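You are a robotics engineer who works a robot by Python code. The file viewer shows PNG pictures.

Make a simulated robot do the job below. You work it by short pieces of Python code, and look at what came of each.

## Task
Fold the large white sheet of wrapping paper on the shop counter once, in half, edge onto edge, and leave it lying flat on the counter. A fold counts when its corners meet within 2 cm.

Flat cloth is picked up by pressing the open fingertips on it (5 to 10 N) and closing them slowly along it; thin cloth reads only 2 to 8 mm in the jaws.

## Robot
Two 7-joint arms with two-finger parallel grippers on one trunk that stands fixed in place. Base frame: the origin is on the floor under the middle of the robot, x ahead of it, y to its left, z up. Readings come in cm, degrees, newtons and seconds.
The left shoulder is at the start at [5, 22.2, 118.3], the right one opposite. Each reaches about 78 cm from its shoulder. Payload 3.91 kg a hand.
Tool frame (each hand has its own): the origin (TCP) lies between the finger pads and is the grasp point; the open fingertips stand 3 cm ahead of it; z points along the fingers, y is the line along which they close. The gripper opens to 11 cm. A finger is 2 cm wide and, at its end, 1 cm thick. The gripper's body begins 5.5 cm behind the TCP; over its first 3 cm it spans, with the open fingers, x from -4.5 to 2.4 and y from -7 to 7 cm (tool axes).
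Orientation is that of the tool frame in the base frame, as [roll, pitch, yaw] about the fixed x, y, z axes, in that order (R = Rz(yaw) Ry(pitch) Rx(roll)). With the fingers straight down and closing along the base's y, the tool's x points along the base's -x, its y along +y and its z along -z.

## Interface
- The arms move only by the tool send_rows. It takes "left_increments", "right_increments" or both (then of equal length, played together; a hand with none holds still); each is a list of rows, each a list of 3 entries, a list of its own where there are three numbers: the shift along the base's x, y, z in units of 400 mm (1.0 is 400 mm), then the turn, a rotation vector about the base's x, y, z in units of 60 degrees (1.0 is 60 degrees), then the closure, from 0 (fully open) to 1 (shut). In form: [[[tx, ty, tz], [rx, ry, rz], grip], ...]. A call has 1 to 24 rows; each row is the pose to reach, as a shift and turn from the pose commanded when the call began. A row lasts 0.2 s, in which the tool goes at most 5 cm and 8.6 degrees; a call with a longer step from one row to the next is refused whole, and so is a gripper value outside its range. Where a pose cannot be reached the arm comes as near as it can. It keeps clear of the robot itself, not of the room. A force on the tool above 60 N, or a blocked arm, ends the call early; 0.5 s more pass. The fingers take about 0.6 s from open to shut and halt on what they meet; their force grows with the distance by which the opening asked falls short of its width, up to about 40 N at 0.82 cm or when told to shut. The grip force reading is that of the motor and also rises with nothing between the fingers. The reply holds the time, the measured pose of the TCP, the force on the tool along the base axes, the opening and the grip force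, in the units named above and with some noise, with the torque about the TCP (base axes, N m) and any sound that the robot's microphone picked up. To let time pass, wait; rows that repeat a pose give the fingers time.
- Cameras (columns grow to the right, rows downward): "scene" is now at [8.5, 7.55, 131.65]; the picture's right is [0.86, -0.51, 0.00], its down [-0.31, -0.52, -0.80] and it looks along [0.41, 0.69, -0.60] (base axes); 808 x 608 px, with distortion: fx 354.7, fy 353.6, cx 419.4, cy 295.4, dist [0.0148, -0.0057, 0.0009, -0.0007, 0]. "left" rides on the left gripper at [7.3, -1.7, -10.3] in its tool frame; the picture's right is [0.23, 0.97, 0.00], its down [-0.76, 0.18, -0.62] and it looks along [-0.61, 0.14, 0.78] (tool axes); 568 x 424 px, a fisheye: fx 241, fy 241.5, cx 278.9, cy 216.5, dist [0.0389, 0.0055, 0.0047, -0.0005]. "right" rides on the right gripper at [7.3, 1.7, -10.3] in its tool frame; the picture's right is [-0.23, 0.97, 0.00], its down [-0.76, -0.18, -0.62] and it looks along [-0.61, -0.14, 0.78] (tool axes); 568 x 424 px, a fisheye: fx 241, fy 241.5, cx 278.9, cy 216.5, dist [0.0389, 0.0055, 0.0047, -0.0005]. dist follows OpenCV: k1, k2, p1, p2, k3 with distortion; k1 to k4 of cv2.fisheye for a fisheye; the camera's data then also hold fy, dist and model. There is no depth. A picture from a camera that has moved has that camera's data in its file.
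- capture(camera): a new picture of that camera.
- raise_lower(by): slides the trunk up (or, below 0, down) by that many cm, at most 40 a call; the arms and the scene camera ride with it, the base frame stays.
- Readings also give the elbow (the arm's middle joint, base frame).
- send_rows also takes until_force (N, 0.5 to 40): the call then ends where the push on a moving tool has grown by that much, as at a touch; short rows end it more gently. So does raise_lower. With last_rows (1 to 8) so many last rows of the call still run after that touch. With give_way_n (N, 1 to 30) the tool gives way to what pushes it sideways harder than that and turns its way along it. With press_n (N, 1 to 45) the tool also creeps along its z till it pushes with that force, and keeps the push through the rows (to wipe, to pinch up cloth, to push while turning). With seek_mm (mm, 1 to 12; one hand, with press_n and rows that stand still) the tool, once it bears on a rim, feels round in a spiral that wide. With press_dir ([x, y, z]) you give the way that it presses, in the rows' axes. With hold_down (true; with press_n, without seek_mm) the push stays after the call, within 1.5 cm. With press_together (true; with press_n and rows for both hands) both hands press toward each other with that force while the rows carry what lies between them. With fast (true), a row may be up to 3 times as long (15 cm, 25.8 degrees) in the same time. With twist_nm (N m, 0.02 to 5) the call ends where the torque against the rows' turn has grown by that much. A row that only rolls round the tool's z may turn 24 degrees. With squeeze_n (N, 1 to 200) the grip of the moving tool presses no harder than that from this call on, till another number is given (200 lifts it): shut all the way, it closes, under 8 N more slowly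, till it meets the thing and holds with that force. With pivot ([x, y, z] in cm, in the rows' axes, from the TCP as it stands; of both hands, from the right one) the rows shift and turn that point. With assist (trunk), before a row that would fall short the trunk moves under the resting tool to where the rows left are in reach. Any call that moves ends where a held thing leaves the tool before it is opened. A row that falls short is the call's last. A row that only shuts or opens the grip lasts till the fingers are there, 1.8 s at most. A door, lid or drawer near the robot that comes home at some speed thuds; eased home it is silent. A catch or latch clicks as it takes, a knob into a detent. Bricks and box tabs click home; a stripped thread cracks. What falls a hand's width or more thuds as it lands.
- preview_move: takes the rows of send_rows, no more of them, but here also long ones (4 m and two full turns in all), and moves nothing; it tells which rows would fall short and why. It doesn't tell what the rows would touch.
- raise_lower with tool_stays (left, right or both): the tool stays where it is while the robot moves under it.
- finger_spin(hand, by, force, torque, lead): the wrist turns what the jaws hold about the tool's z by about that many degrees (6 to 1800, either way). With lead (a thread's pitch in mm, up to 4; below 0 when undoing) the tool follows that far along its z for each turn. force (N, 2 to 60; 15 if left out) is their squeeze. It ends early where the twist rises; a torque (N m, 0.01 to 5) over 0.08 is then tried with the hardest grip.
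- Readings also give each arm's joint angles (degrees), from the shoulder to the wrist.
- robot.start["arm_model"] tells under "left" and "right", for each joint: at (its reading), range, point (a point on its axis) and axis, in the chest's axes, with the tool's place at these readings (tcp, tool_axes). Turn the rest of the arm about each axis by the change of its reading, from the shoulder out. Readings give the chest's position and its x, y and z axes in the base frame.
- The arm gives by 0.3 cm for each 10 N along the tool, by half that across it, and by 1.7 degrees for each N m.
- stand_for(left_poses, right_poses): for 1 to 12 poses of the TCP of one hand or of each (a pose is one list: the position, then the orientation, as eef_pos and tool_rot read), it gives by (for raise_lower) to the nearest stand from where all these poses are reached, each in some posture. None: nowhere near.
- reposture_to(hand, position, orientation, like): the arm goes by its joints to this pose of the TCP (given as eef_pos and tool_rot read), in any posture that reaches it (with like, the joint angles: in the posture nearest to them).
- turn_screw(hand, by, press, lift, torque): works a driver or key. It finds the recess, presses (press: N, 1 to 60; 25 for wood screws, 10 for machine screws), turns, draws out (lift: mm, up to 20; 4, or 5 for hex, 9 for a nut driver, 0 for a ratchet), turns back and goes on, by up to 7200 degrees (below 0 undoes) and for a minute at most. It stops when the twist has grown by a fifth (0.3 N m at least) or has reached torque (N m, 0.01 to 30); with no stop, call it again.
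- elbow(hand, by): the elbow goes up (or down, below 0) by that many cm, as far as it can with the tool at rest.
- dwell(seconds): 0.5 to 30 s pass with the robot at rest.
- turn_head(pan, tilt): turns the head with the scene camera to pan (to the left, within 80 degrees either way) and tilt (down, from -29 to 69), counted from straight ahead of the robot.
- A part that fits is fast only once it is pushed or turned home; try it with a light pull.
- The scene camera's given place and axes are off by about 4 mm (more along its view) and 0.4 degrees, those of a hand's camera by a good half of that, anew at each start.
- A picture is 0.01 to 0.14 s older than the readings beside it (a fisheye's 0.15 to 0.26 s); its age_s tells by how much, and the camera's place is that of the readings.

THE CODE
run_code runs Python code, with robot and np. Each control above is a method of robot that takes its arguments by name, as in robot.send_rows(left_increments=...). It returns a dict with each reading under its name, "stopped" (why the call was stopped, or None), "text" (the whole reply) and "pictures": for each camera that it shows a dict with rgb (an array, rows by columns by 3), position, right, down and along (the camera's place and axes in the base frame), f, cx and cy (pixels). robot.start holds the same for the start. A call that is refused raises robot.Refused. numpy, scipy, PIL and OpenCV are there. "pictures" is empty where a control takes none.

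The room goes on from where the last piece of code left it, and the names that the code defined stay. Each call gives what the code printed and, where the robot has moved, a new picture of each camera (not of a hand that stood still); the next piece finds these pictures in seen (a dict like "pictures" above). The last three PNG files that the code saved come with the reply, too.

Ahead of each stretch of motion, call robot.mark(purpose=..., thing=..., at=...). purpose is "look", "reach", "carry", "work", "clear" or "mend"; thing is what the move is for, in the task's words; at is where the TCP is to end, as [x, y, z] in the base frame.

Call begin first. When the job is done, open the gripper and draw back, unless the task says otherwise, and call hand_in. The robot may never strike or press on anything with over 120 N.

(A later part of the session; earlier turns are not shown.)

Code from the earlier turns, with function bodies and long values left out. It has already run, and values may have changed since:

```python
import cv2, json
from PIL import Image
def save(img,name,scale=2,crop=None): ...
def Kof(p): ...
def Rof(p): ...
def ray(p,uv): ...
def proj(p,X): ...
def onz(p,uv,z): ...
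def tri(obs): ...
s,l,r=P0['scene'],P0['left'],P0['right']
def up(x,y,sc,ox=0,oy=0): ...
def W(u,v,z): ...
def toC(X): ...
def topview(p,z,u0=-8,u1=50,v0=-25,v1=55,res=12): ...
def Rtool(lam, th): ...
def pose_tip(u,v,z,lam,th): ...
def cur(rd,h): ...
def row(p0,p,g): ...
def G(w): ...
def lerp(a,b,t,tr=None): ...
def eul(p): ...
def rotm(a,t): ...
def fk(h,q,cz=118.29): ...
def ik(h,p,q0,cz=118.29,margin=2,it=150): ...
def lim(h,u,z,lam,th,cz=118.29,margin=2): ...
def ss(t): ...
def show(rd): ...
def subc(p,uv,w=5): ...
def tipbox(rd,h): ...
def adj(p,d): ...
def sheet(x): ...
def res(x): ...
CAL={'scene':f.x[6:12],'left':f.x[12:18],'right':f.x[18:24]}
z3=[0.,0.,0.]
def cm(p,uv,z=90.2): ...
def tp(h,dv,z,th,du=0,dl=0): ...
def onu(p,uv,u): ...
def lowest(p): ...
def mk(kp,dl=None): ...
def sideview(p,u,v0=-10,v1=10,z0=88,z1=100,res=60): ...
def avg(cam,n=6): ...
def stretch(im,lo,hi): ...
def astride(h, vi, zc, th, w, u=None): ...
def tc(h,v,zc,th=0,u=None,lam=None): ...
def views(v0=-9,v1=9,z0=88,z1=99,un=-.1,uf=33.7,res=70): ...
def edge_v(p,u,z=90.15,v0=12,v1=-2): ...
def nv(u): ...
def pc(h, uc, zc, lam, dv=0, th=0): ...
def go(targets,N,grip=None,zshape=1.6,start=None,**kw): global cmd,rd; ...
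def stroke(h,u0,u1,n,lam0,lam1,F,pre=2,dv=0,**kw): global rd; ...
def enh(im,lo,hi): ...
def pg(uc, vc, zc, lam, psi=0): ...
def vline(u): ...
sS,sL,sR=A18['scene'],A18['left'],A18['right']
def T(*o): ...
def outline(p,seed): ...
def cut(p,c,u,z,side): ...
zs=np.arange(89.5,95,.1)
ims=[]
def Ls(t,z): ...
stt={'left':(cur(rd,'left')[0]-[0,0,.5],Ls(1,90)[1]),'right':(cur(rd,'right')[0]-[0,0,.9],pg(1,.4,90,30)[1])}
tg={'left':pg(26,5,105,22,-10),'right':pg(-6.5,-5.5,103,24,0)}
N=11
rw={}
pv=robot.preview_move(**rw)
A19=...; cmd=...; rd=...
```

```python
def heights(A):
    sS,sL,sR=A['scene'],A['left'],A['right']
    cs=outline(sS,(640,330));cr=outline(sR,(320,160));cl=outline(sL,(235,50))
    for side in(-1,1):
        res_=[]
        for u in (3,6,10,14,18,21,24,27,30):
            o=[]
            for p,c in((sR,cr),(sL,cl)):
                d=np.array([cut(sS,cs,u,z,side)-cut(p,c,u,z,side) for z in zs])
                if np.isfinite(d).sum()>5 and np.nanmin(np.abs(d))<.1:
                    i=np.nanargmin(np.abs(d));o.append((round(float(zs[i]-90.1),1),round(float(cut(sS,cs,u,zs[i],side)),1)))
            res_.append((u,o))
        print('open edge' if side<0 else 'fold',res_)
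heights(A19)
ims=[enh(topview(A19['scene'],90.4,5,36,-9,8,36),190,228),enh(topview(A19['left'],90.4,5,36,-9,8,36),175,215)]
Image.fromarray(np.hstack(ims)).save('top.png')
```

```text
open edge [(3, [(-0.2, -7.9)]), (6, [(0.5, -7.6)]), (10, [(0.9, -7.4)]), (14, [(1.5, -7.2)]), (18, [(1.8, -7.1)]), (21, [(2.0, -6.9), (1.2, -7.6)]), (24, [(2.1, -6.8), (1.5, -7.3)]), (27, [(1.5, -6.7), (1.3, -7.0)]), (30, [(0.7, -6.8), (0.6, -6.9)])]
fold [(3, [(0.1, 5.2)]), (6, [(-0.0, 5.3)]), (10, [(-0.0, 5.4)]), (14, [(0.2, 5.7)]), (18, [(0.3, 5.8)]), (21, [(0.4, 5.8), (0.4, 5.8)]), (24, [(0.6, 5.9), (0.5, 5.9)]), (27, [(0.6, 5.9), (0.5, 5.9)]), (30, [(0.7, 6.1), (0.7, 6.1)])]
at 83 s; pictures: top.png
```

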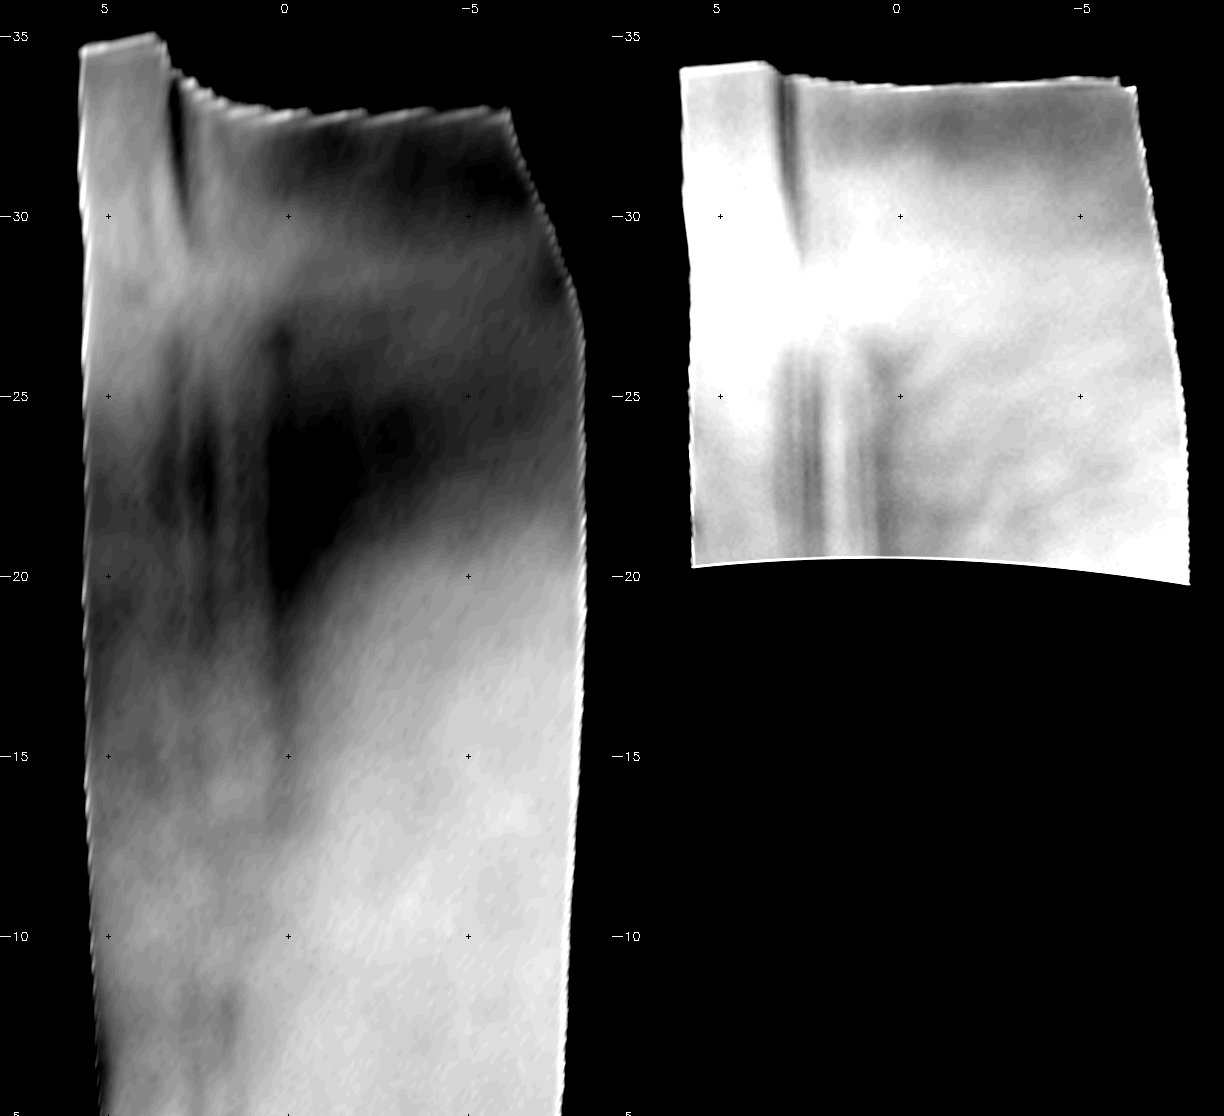

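```python
def Ls(t,z): 
    u=13.4+14.2*t;return pg(u,1.8+.03*(u-14),z,14+13*t,-12*t)
tg={'left':Ls(0,90.7),'right':pg(0.7,1.3,90.6,31)}
pv=robot.preview_move(left_increments=[row(cmd['left'],Ls(t,89.4),1) for t in np.linspace(0,1,8)],right_increments=[row(cmd['right'],pg(0.7,1.3,89.4,31),1)]*8);print(pv['text'])
assert pv['text'].startswith('every')
robot.mark(purpose='reach',thing='fold of the wrapping paper',at=list(map(float,tg['left'][0])))
N=11;rw={}
for h in tg:
    rows=[]
    for i in range(1,N+1):
        t=i/N;p=lerp(cmd[h],tg[h],ss(min(1,t*1.2)));p[0][2]=cmd[h][0][2]+(tg[h][0][2]-cmd[h][0][2])*ss(t**1.2)
        rows.append(row(cmd[h],p,ss(min(1,t*1.6))))
    rw[h+'_increments']=rows
pv=robot.preview_move(**rw);assert pv['text'].startswith('every'),pv['text']
rd=robot.send_rows(**rw);cmd.update(tg);show(rd)
assert np.linalg.norm(rd['left_ft_torque'])<.3
robot.mark(purpose='work',thing='fold of the wrapping paper',at=list(map(float,Ls(1,90.2)[0])))
rd=robot.send_rows(right_increments=[[z3,z3,1]]*4,press_n=18,press_dir=[0,0,-1],hold_down=True)
a=Ls(0,90.2)
rows=[[z3,z3,1]]*3+[row(a,Ls(t,90.2),1) for t in np.linspace(0,1,22)[1:]]
rd=robot.send_rows(left_increments=rows,press_n=16,press_dir=[0,0,-1]);show(rd)
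```

```text
every row is in reach
stopped None t 85.6
left tip [14.37  1.8  90.91] zax [ 0.25 -0.   -0.97] yax [0.0, 1.0, 0.0] F [0.21 0.07 1.2 ] T [-0.01  0.02 -0.01] w 0.0 gf 27.4 q [-55.0, 144.9, 42.1, 94.3, 103.3, -65.2, 93.7]
right tip [ 1.4   1.28 91.11] zax [ 0.52  0.   -0.86] yax [0.0, 1.0, 0.003] F [0.64 0.34 0.2 ] T [ 0.    0.01 -0.01] w 0.0 gf 29.5 q [77.0, -0.5, -78.0, 93.9, -124.1, 80.3, -135.3]
stopped None t 91.9
left tip [27.59  1.63 90.54] zax [ 0.44 -0.1  -0.89] yax [0.21, 0.978, -0.011] F [-13.45  -0.37  16.  ] T [-0.05  0.35 -0.01] w 0.0 gf 27.8 q [-61.8, 142.7, 39.4, 76.8, 94.4, -54.0, 70.9]
right tip [ 1.68  1.28 90.62] zax [ 0.54  0.   -0.84] yax [0.0, 1.0, 0.003] F [ 6.28 -0.51 17.1 ] T [-0.01 -0.34  0.01] w 0.0 gf 29.1 q [76.1, -0.1, -79.0, 94.2, -126.0, 78.3, -134.8]
at 92 s; pictures: scene, right, left
```

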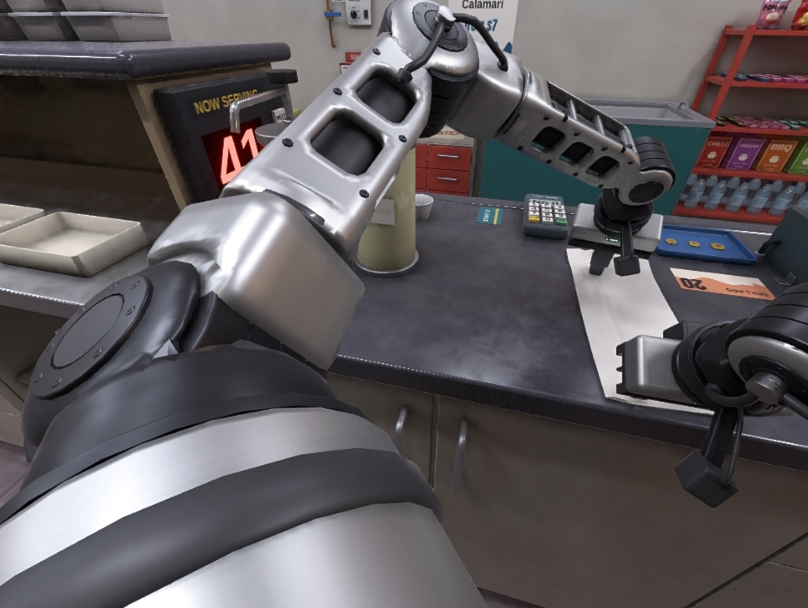

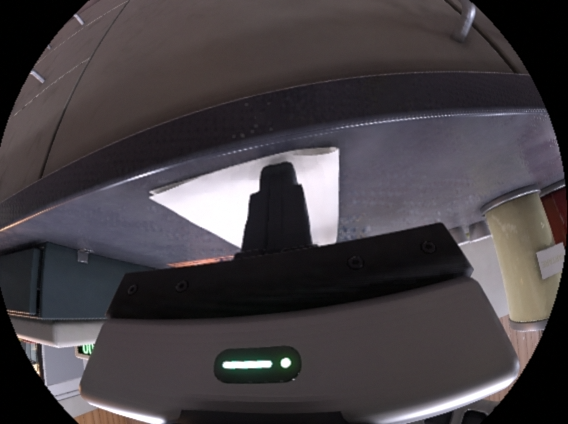

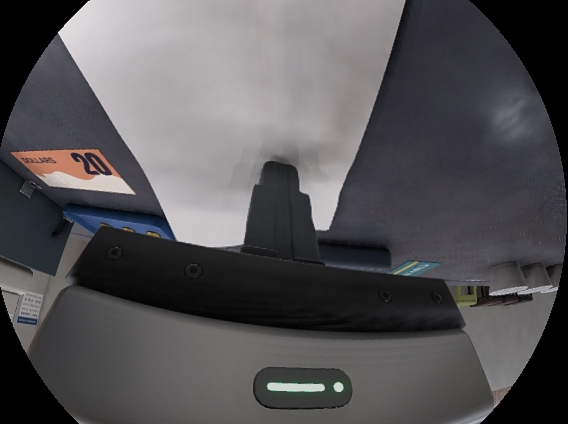

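```python
A20={c:avg(c,4) for c in('left','scene')}
Image.fromarray(sideview(A20['left'],33.8,-10,9,88,97,65)).save('far.png')
save(stretch(A20['scene']['rgb'],40,230),'s.png',6,(550,215,730,400))
```

```text
at 92 s; pictures: far.png, s.png
```

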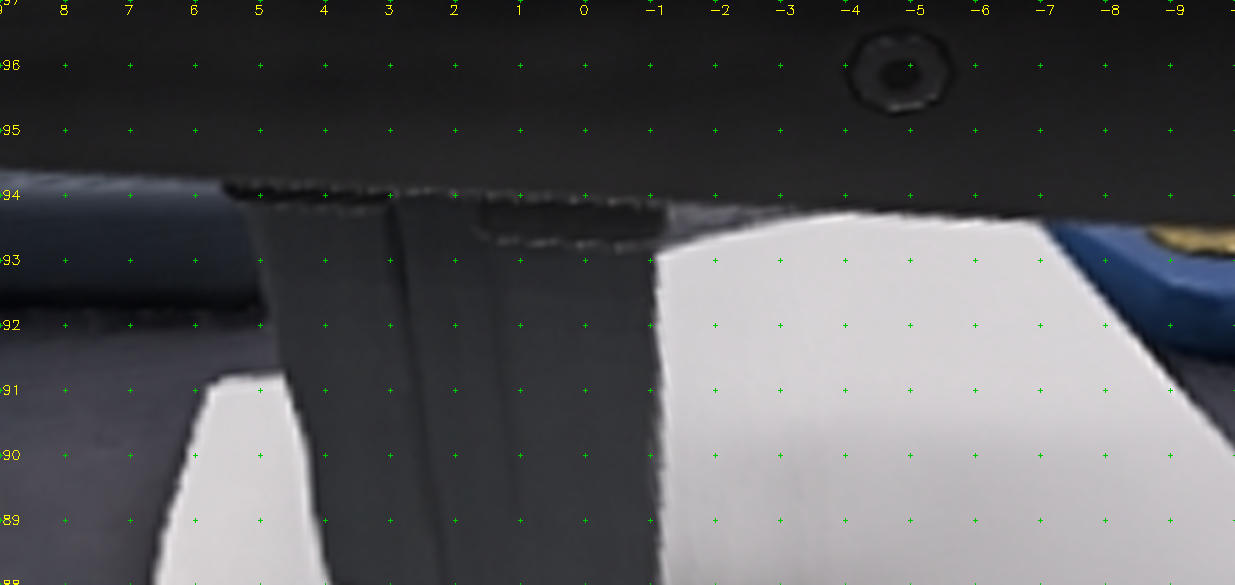

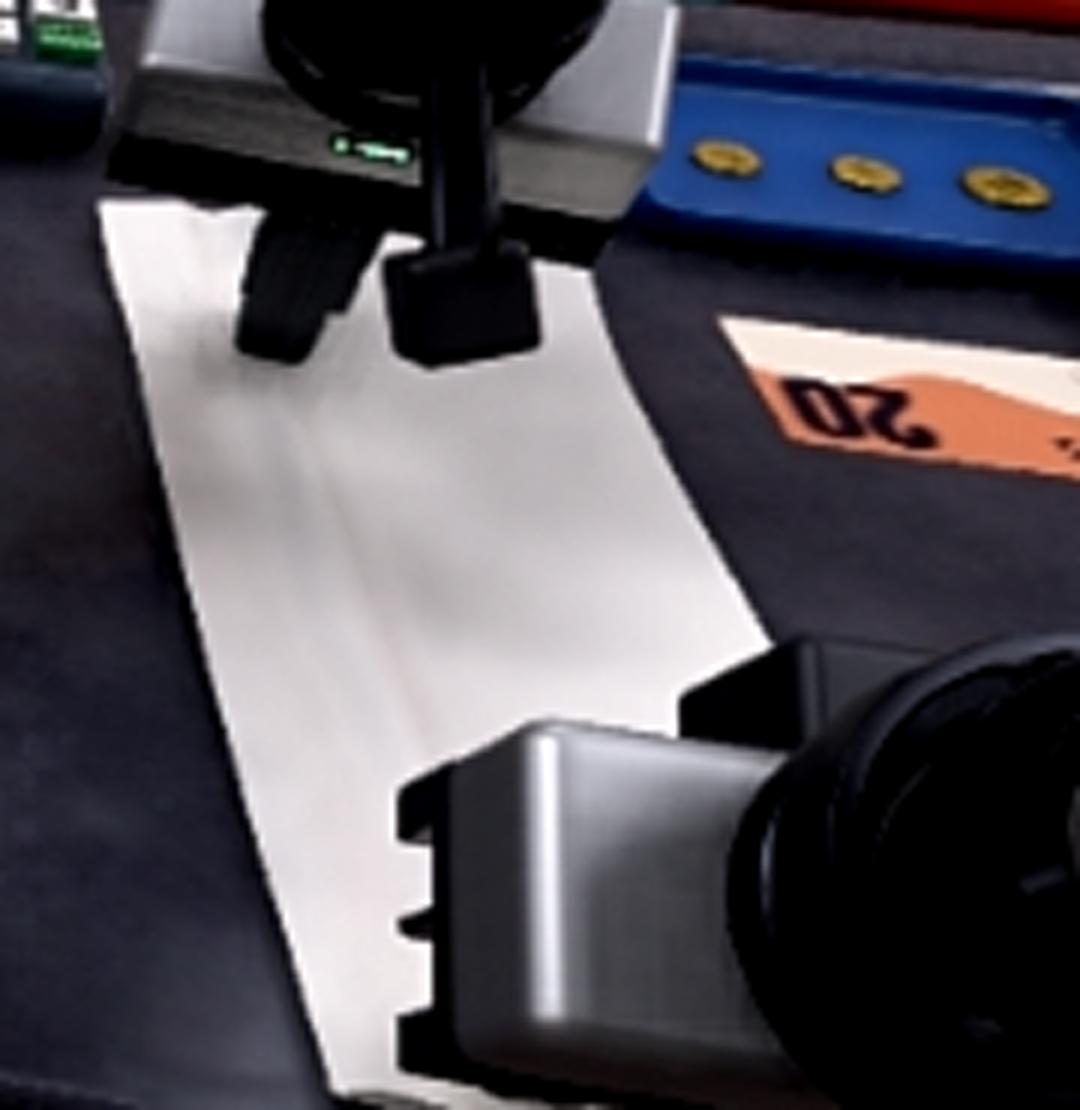

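```python
a=Ls(1,90.2)
def Lt(t): return pg(27.6+6.5*t,2.21-.2*t,90.2,27+6*t,-12-10*t)
robot.mark(purpose='work',thing='fold of the wrapping paper',at=list(map(float,Lt(1)[0])))
rows=[row(a,Lt(t),1) for t in np.linspace(0,1,10)[1:]]
print(robot.preview_move(left_increments=rows)['text'])
rd=robot.send_rows(left_increments=rows,press_n=10,press_dir=[0,0,-1]);show(rd)
A21=views(z1=97)
```

```text
every row is in reach
stopped None t 94.2
left tip [34.43  1.56 90.64] zax [ 0.5  -0.21 -0.84] yax [0.37, 0.929, -0.007] F [-7.7  0.4 10.5] T [ 0.03  0.15 -0.02] w 0.0 gf 27.8 q [-66.9, 141.7, 39.9, 64.7, 96.4, -44.2, 52.1]
right tip [ 1.67  1.27 90.61] zax [ 0.54  0.   -0.84] yax [0.001, 1.0, 0.001] F [ 4.87 -0.62 18.3 ] T [ 0.01 -0.27 -0.02] w 0.0 gf 29.3 q [76.2, -0.1, -78.9, 94.3, -125.9, 78.5, -134.8]
at 94 s; pictures: scene, left, side.png, far.png
```

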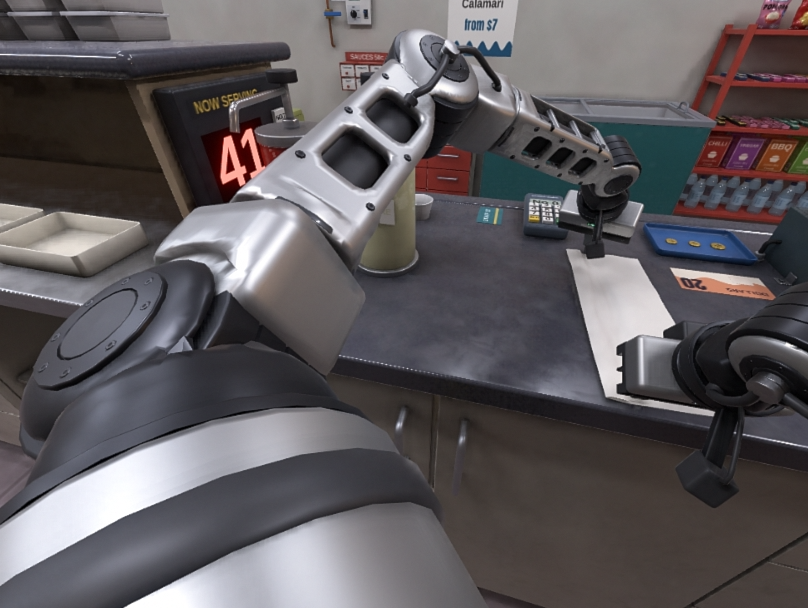

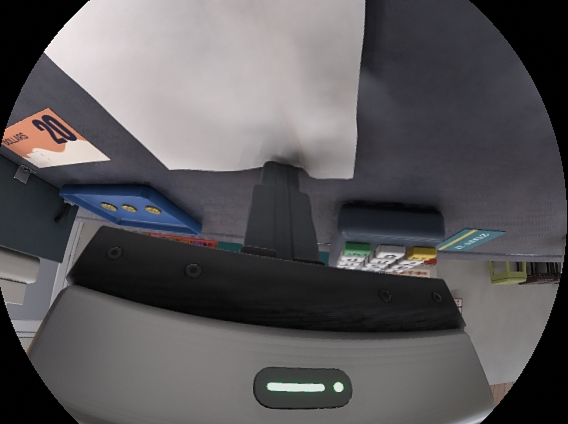

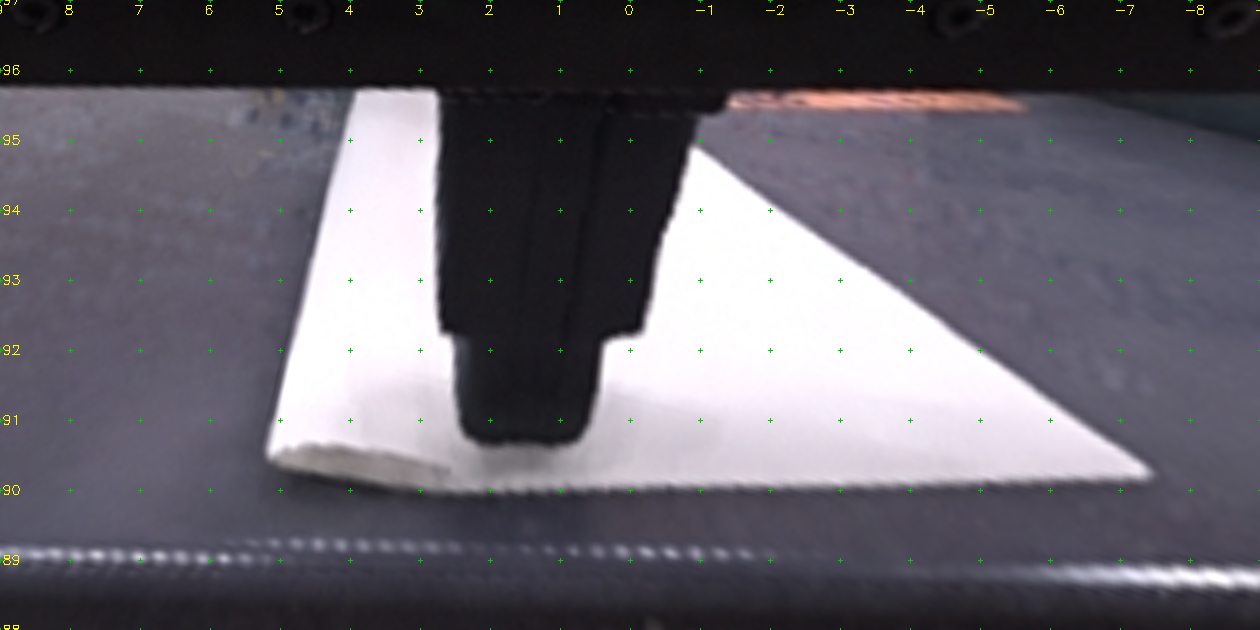

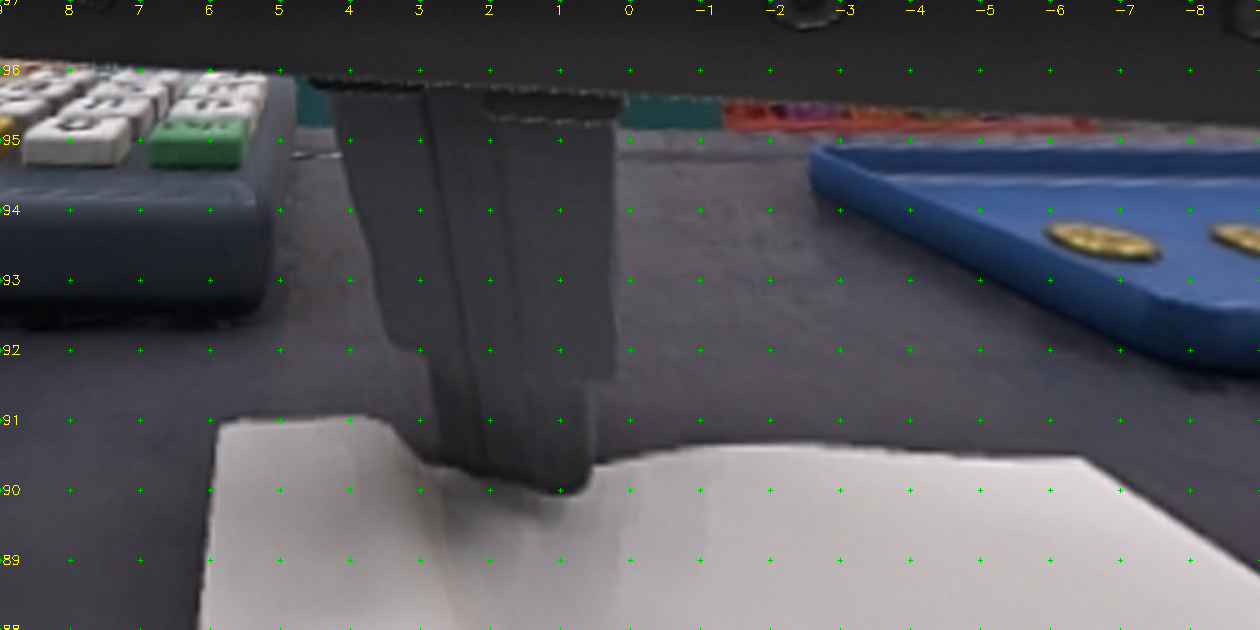

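```python
stt={'left':(cur(rd,'left')[0]-[0,0,.5],Lt(1)[1]),'right':(cur(rd,'right')[0]-[0,0,1.0],pg(.7,1.3,90,31)[1])}
tg={'left':pg(25,5,105.5,22,-10),'right':pg(-6.5,-5.5,103,24,0)}
N=11;rw={}
for h,d0 in (('left',0),('right',2)):
    rows=[]
    for i in range(1,N+1):
        t=max(0,(i-d0)/(N-d0));p=lerp(stt[h],tg[h],ss(max(0,(t-.2)/.8)));p[0][2]=stt[h][0][2]+(tg[h][0][2]-stt[h][0][2])*ss(t**.8)
        rows.append(row(stt[h],p,1-ss(float(np.clip((t-.3)/.45,0,1)))))
    rw[h+'_increments']=rows
pv=robot.preview_move(**rw);print(pv['text'])
if pv['text'].startswith('every'):
    robot.mark(purpose='clear',thing='sheet of wrapping paper',at=list(map(float,tg['left'][0])))
    rd=robot.send_rows(**rw);show(rd)
    cmd={h:(cur(rd,h)[0],tg[h][1]) for h in tg}
    A22={c:avg(c,5) for c in('right','left','scene')}
    save(A22['scene']['rgb'],'s.png',5,(530,220,770,440));save(A22['left']['rgb'],'l.png',5,(120,0,370,170));save(A22['right']['rgb'],'r.png',5,(180,70,430,270))
    heights(A22)
```

```text
every row is in reach
stopped None t 96.9
left tip [ 26.23   5.01 105.65] zax [ 0.37 -0.07 -0.93] yax [0.172, 0.985, -0.003] F [-0.29 -0.28  0.  ] T [-0.01  0.   -0.03] w 10.9 gf 0.1 q [-44.9, 140.7, 43.0, 73.4, 107.2, -75.1, 58.5]
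right tip [ -5.71  -5.43 103.13] zax [ 0.41  0.   -0.91] yax [-0.003, 1.0, 0.0] F [0.43 0.41 0.5 ] T [ 0.    0.01 -0.03] w 10.97 gf 0.0 q [88.8, 10.3, -63.6, 99.6, -102.9, 97.5, -141.6]
open edge [(3, [(0.2, -7.6)]), (6, [(0.8, -7.3)]), (10, [(1.2, -7.3)]), (14, [(1.7, -7.2)]), (18, [(2.1, -7.1)]), (21, [(2.2, -7.0), (1.4, -7.7)]), (24, [(2.3, -6.9), (1.7, -7.5)]), (27, [(1.6, -6.9), (1.3, -7.3)]), (30, [(0.9, -6.9), (0.6, -7.3)])]
fold [(3, [(0.3, 5.2)]), (6, [(0.2, 5.3)]), (10, [(0.3, 5.4)]), (14, [(0.4, 5.5)]), (18, [(0.5, 5.6)]), (21, [(0.6, 5.6), (0.4, 5.5)]), (24, [(0.8, 5.6), (0.6, 5.5)]), (27, [(0.8, 5.5), (0.7, 5.4)]), (30, [(1.0, 5.6)])]
at 97 s; pictures: scene, right, left, s.png, l.png, r.png
```

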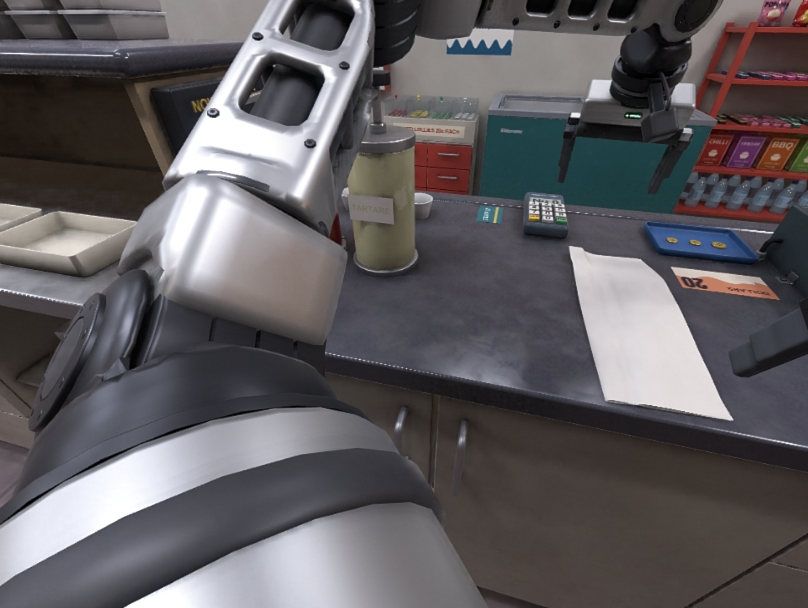

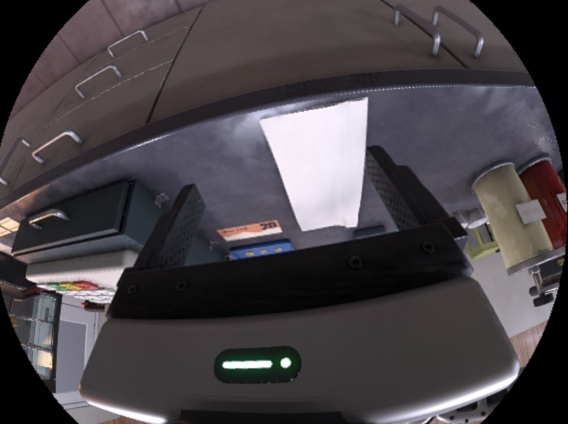

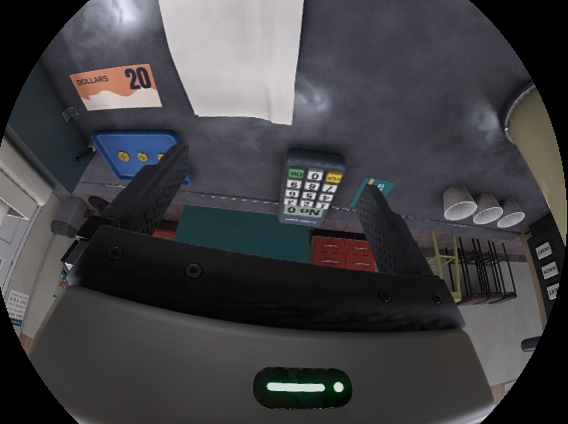

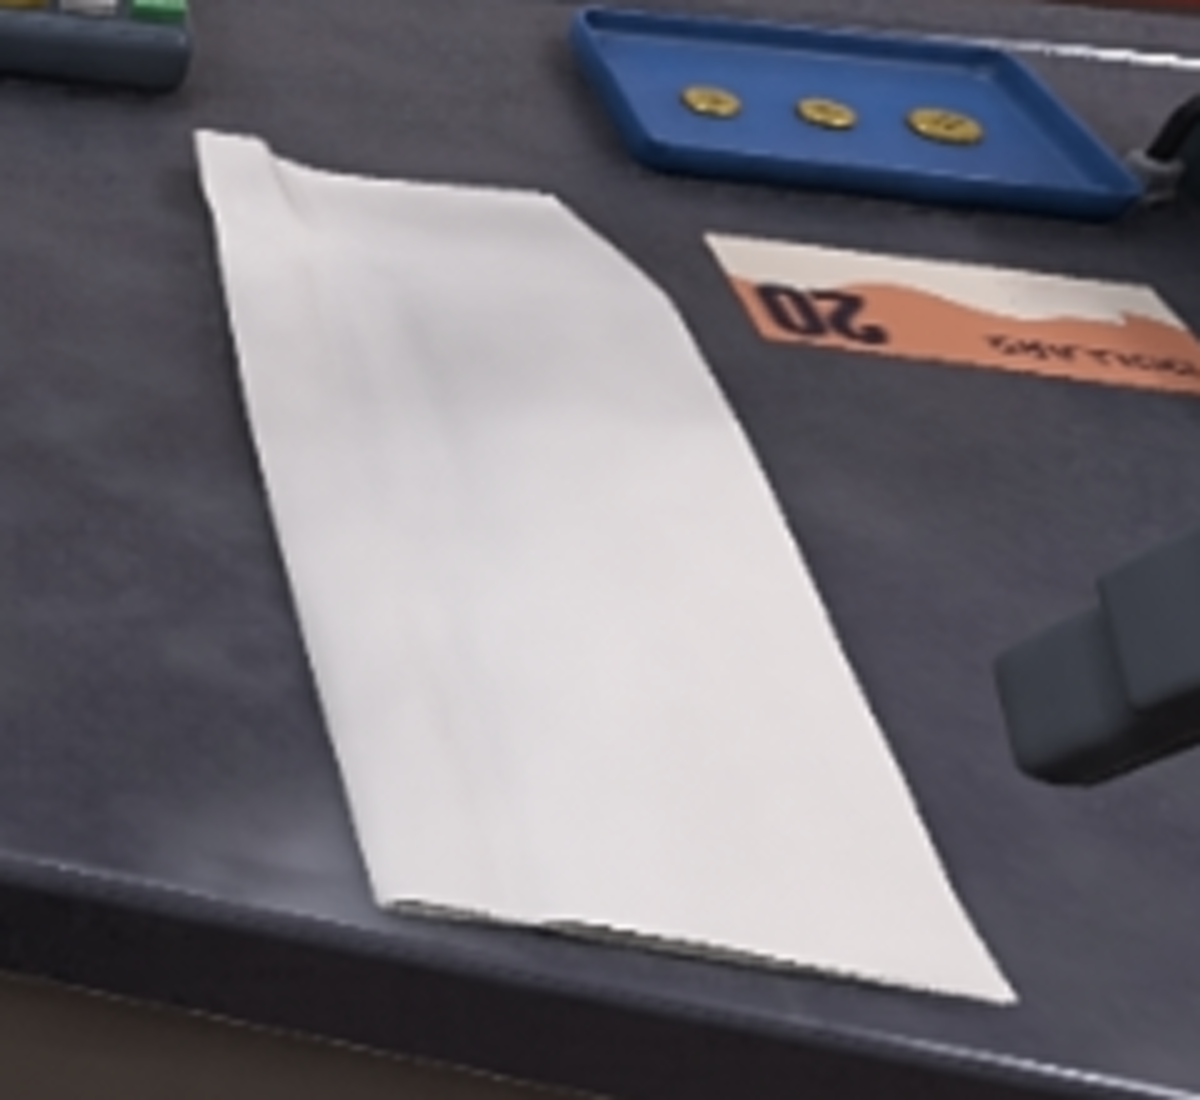

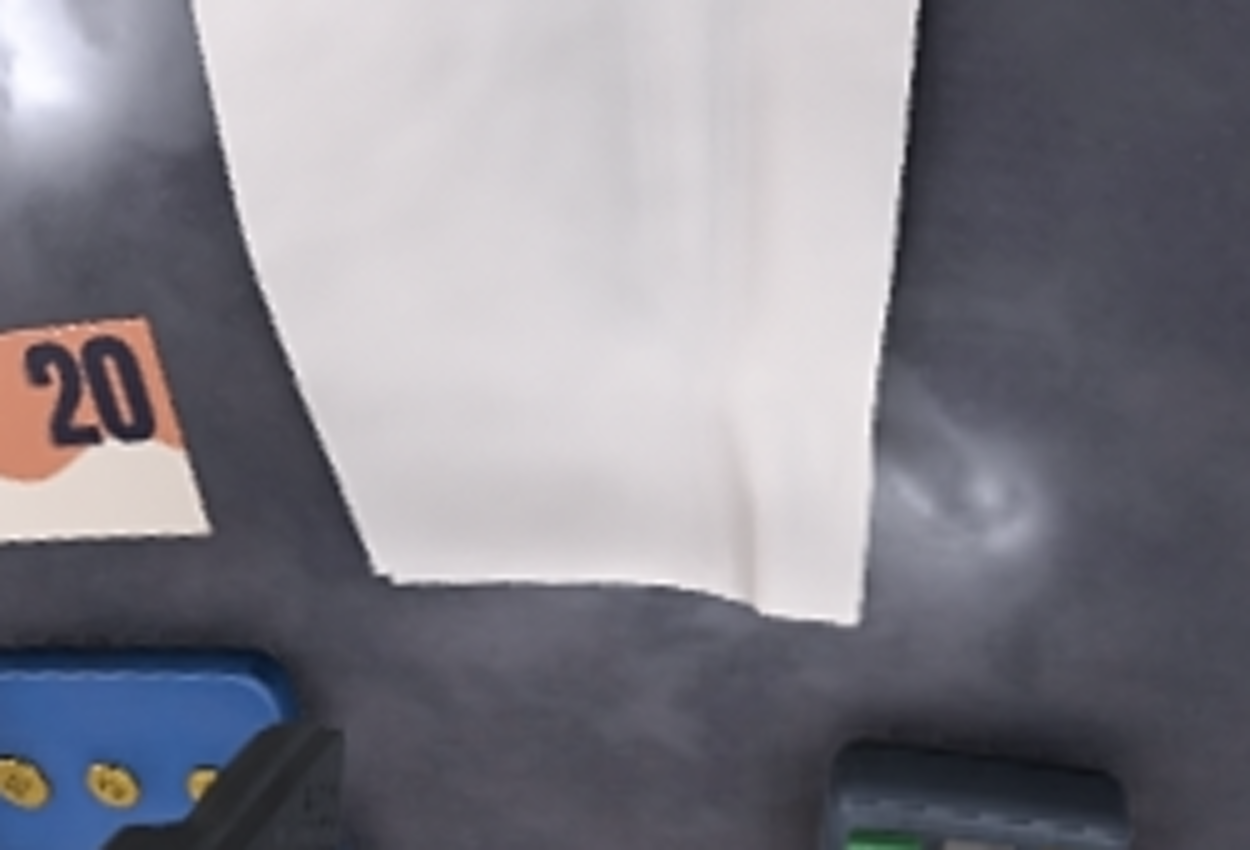

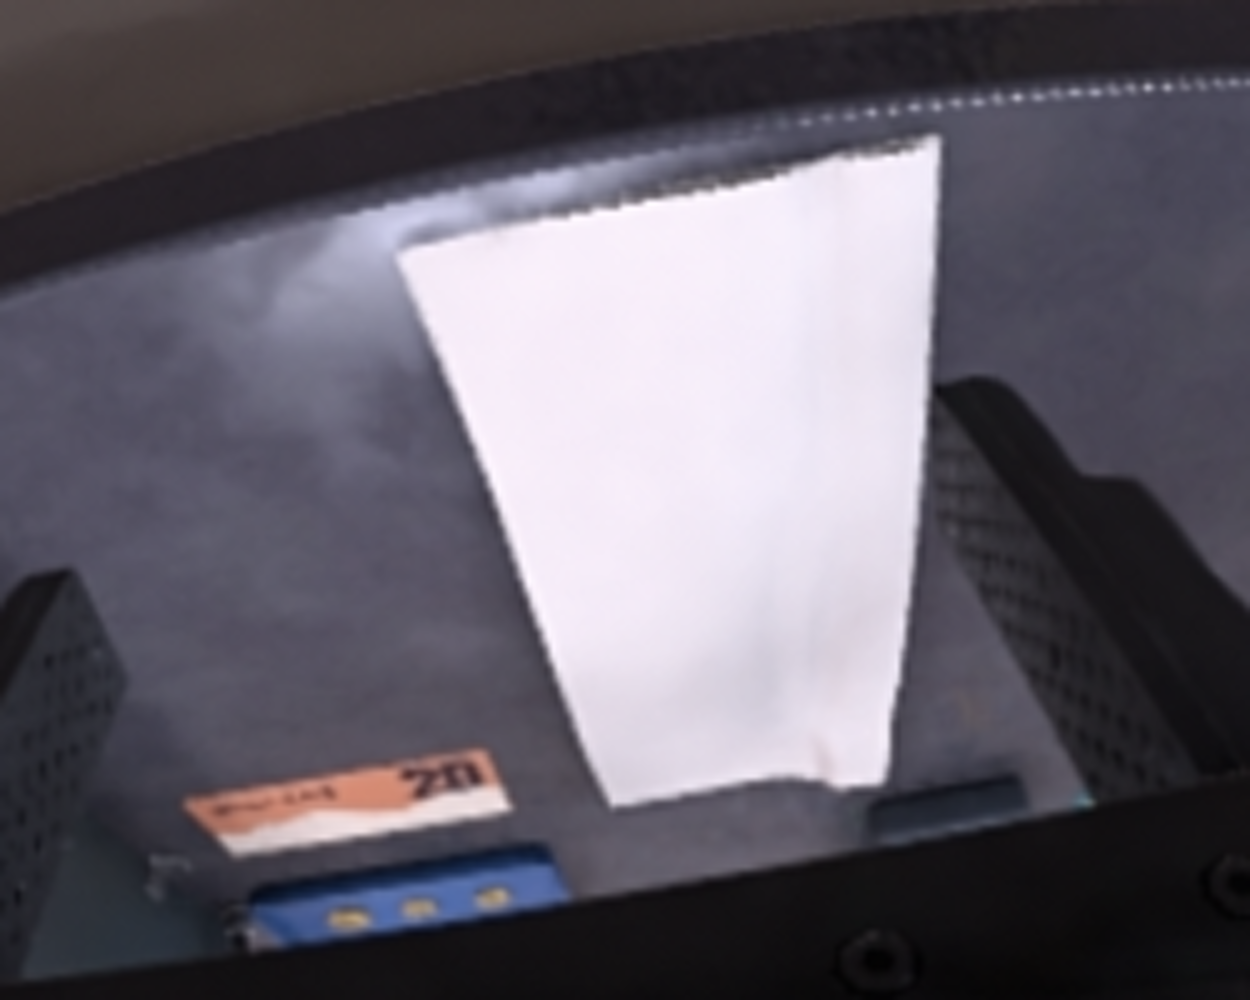

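```python
rd=robot.dwell(seconds=3);show(rd)
A23={c:avg(c,5) for c in('right','left','scene')}
sS,sL,sR=A23['scene'],A23['left'],A23['right']
print('change',{c:int((np.abs(A23[c]['rgb'].astype(int)-A22[c]['rgb']).max(2)>60).sum()) for c in A23})
print('near corner',T((sS,up(1018,1000,5,530,220)),(sR,up(396,255,5,180,70))))
print('far top',T((sS,up(556,197,5,530,220)),(sL,up(374,574,5,120,0)),(sR,up(611,807,5,180,70))),'far lower',toC(onz(sL,up(393,585,5,120,0),90.15)))
print('fold ends',T((sS,up(379,909,5,530,220)),(sR,up(940,136,5,180,70))),T((sS,up(194,130,5,530,220)),(sL,up(859,626,5,120,0))))
heights(A23)
Image.fromarray(np.hstack([topview(adj(s,CAL['scene']),90.1,-6,55,-28,50,10),topview(sS,90.1,-6,55,-28,50,10)])).save('cmp.png')
Image.fromarray(sideview(sR,-.3,-10,8,86,95,70)).save('side.png')
```

```text
stopped None t 99.9
left tip [ 26.25   5.   105.61] zax [ 0.37 -0.07 -0.93] yax [0.171, 0.985, -0.002] F [-0.21  0.08  1.1 ] T [-0.03  0.    0.02] w 10.9 gf 0.1 q [-45.0, 140.7, 43.0, 73.4, 107.2, -75.1, 58.4]
right tip [ -5.71  -5.43 103.12] zax [ 0.41  0.   -0.91] yax [-0.003, 1.0, 0.0] F [-0.49  0.08  1.  ] T [-0.02  0.01 -0.02] w 10.97 gf 0.0 q [88.8, 10.3, -63.6, 99.6, -102.9, 97.5, -141.6]
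change {'right': 26, 'left': 36, 'scene': 45}
near corner (array([-0.16, -7.64, 90.29]), [0.09, 0.09])
far top (array([33.81, -7.18, 89.91]), [0.07, 0.15, 0.19]) far lower [34.07 -6.77 90.15]
fold ends (array([-0.69,  5.09, 90.36]), [0.02, 0.02]) (array([33.8 ,  5.56, 91.19]), [0.01, 0.01])
open edge [(3, [(0.1, -7.6)]), (6, [(0.7, -7.4)]), (10, [(1.2, -7.3)]), (14, [(1.7, -7.2)]), (18, [(2.1, -7.1)]), (21, [(2.2, -7.0), (1.3, -7.8)]), (24, [(2.2, -7.0), (1.6, -7.6)]), (27, [(1.6, -6.9), (1.2, -7.5)]), (30, [(0.8, -7.0), (0.6, -7.3)])]
fold [(3, [(0.3, 5.2)]), (6, [(0.2, 5.3)]), (10, [(0.3, 5.4)]), (14, [(0.4, 5.5)]), (18, [(0.4, 5.5)]), (21, [(0.6, 5.6), (0.4, 5.5)]), (24, [(0.8, 5.6), (0.5, 5.5)]), (27, [(0.8, 5.5), (0.6, 5.4)]), (30, [(1.9, 3.6), (0.9, 5.6)])]
at 100 s; pictures: scene, cmp.png, side.png
```

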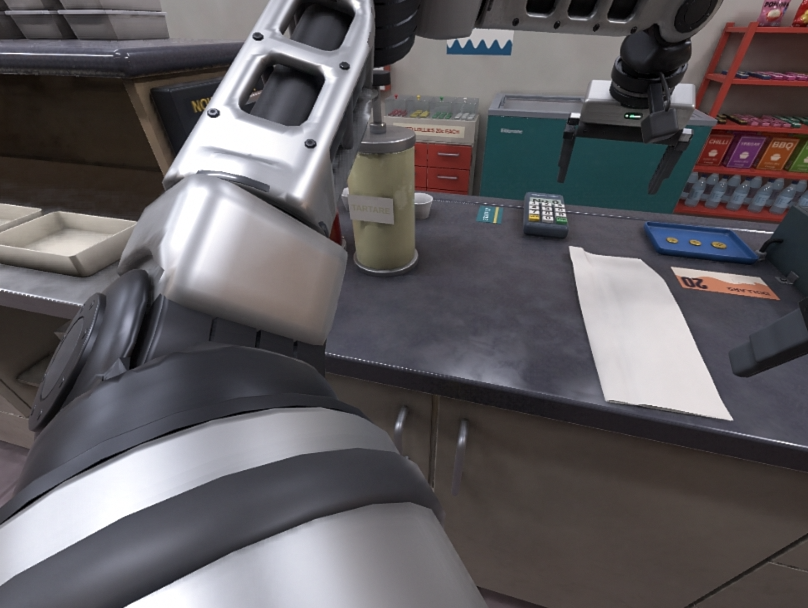

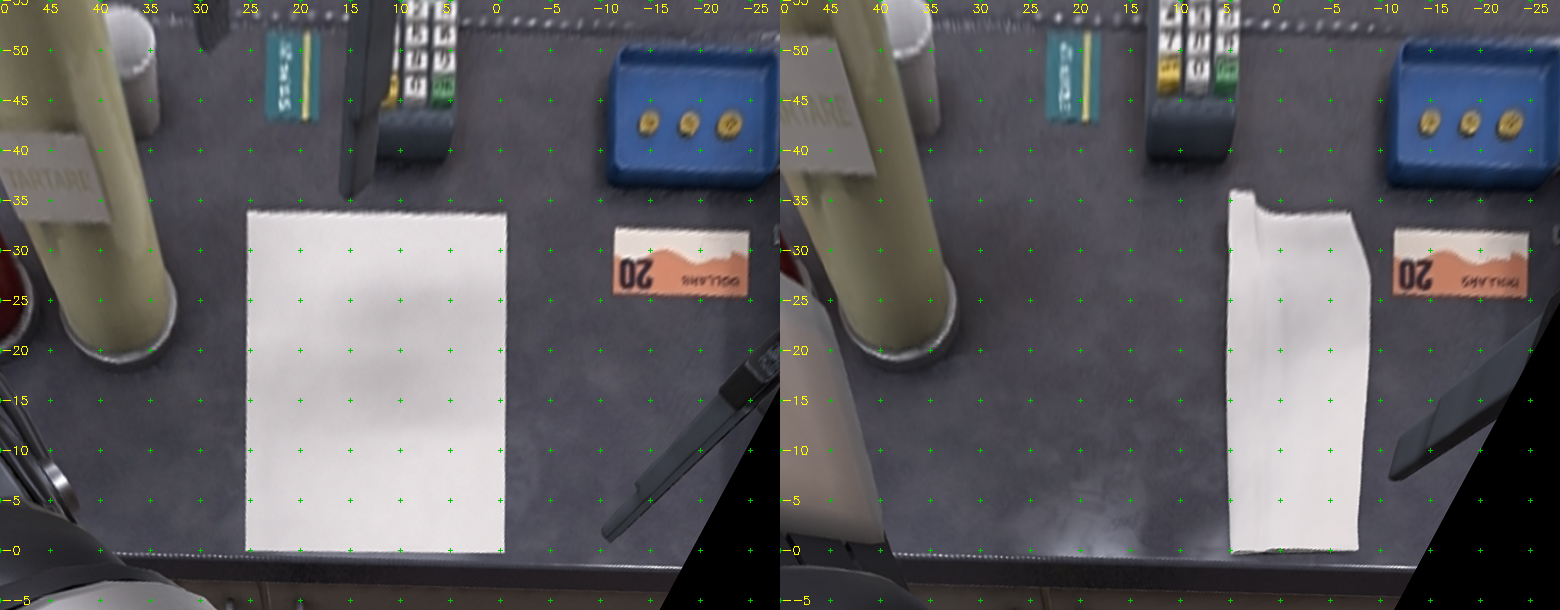

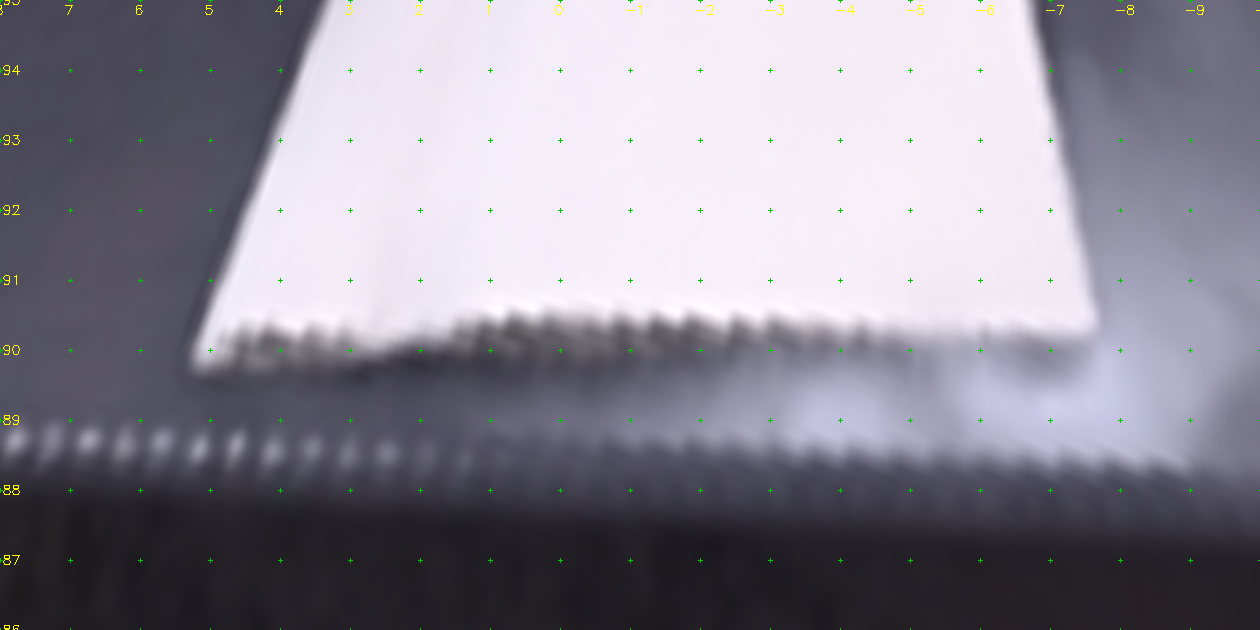

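Request:
hand_in()

```text
Handed in.
```

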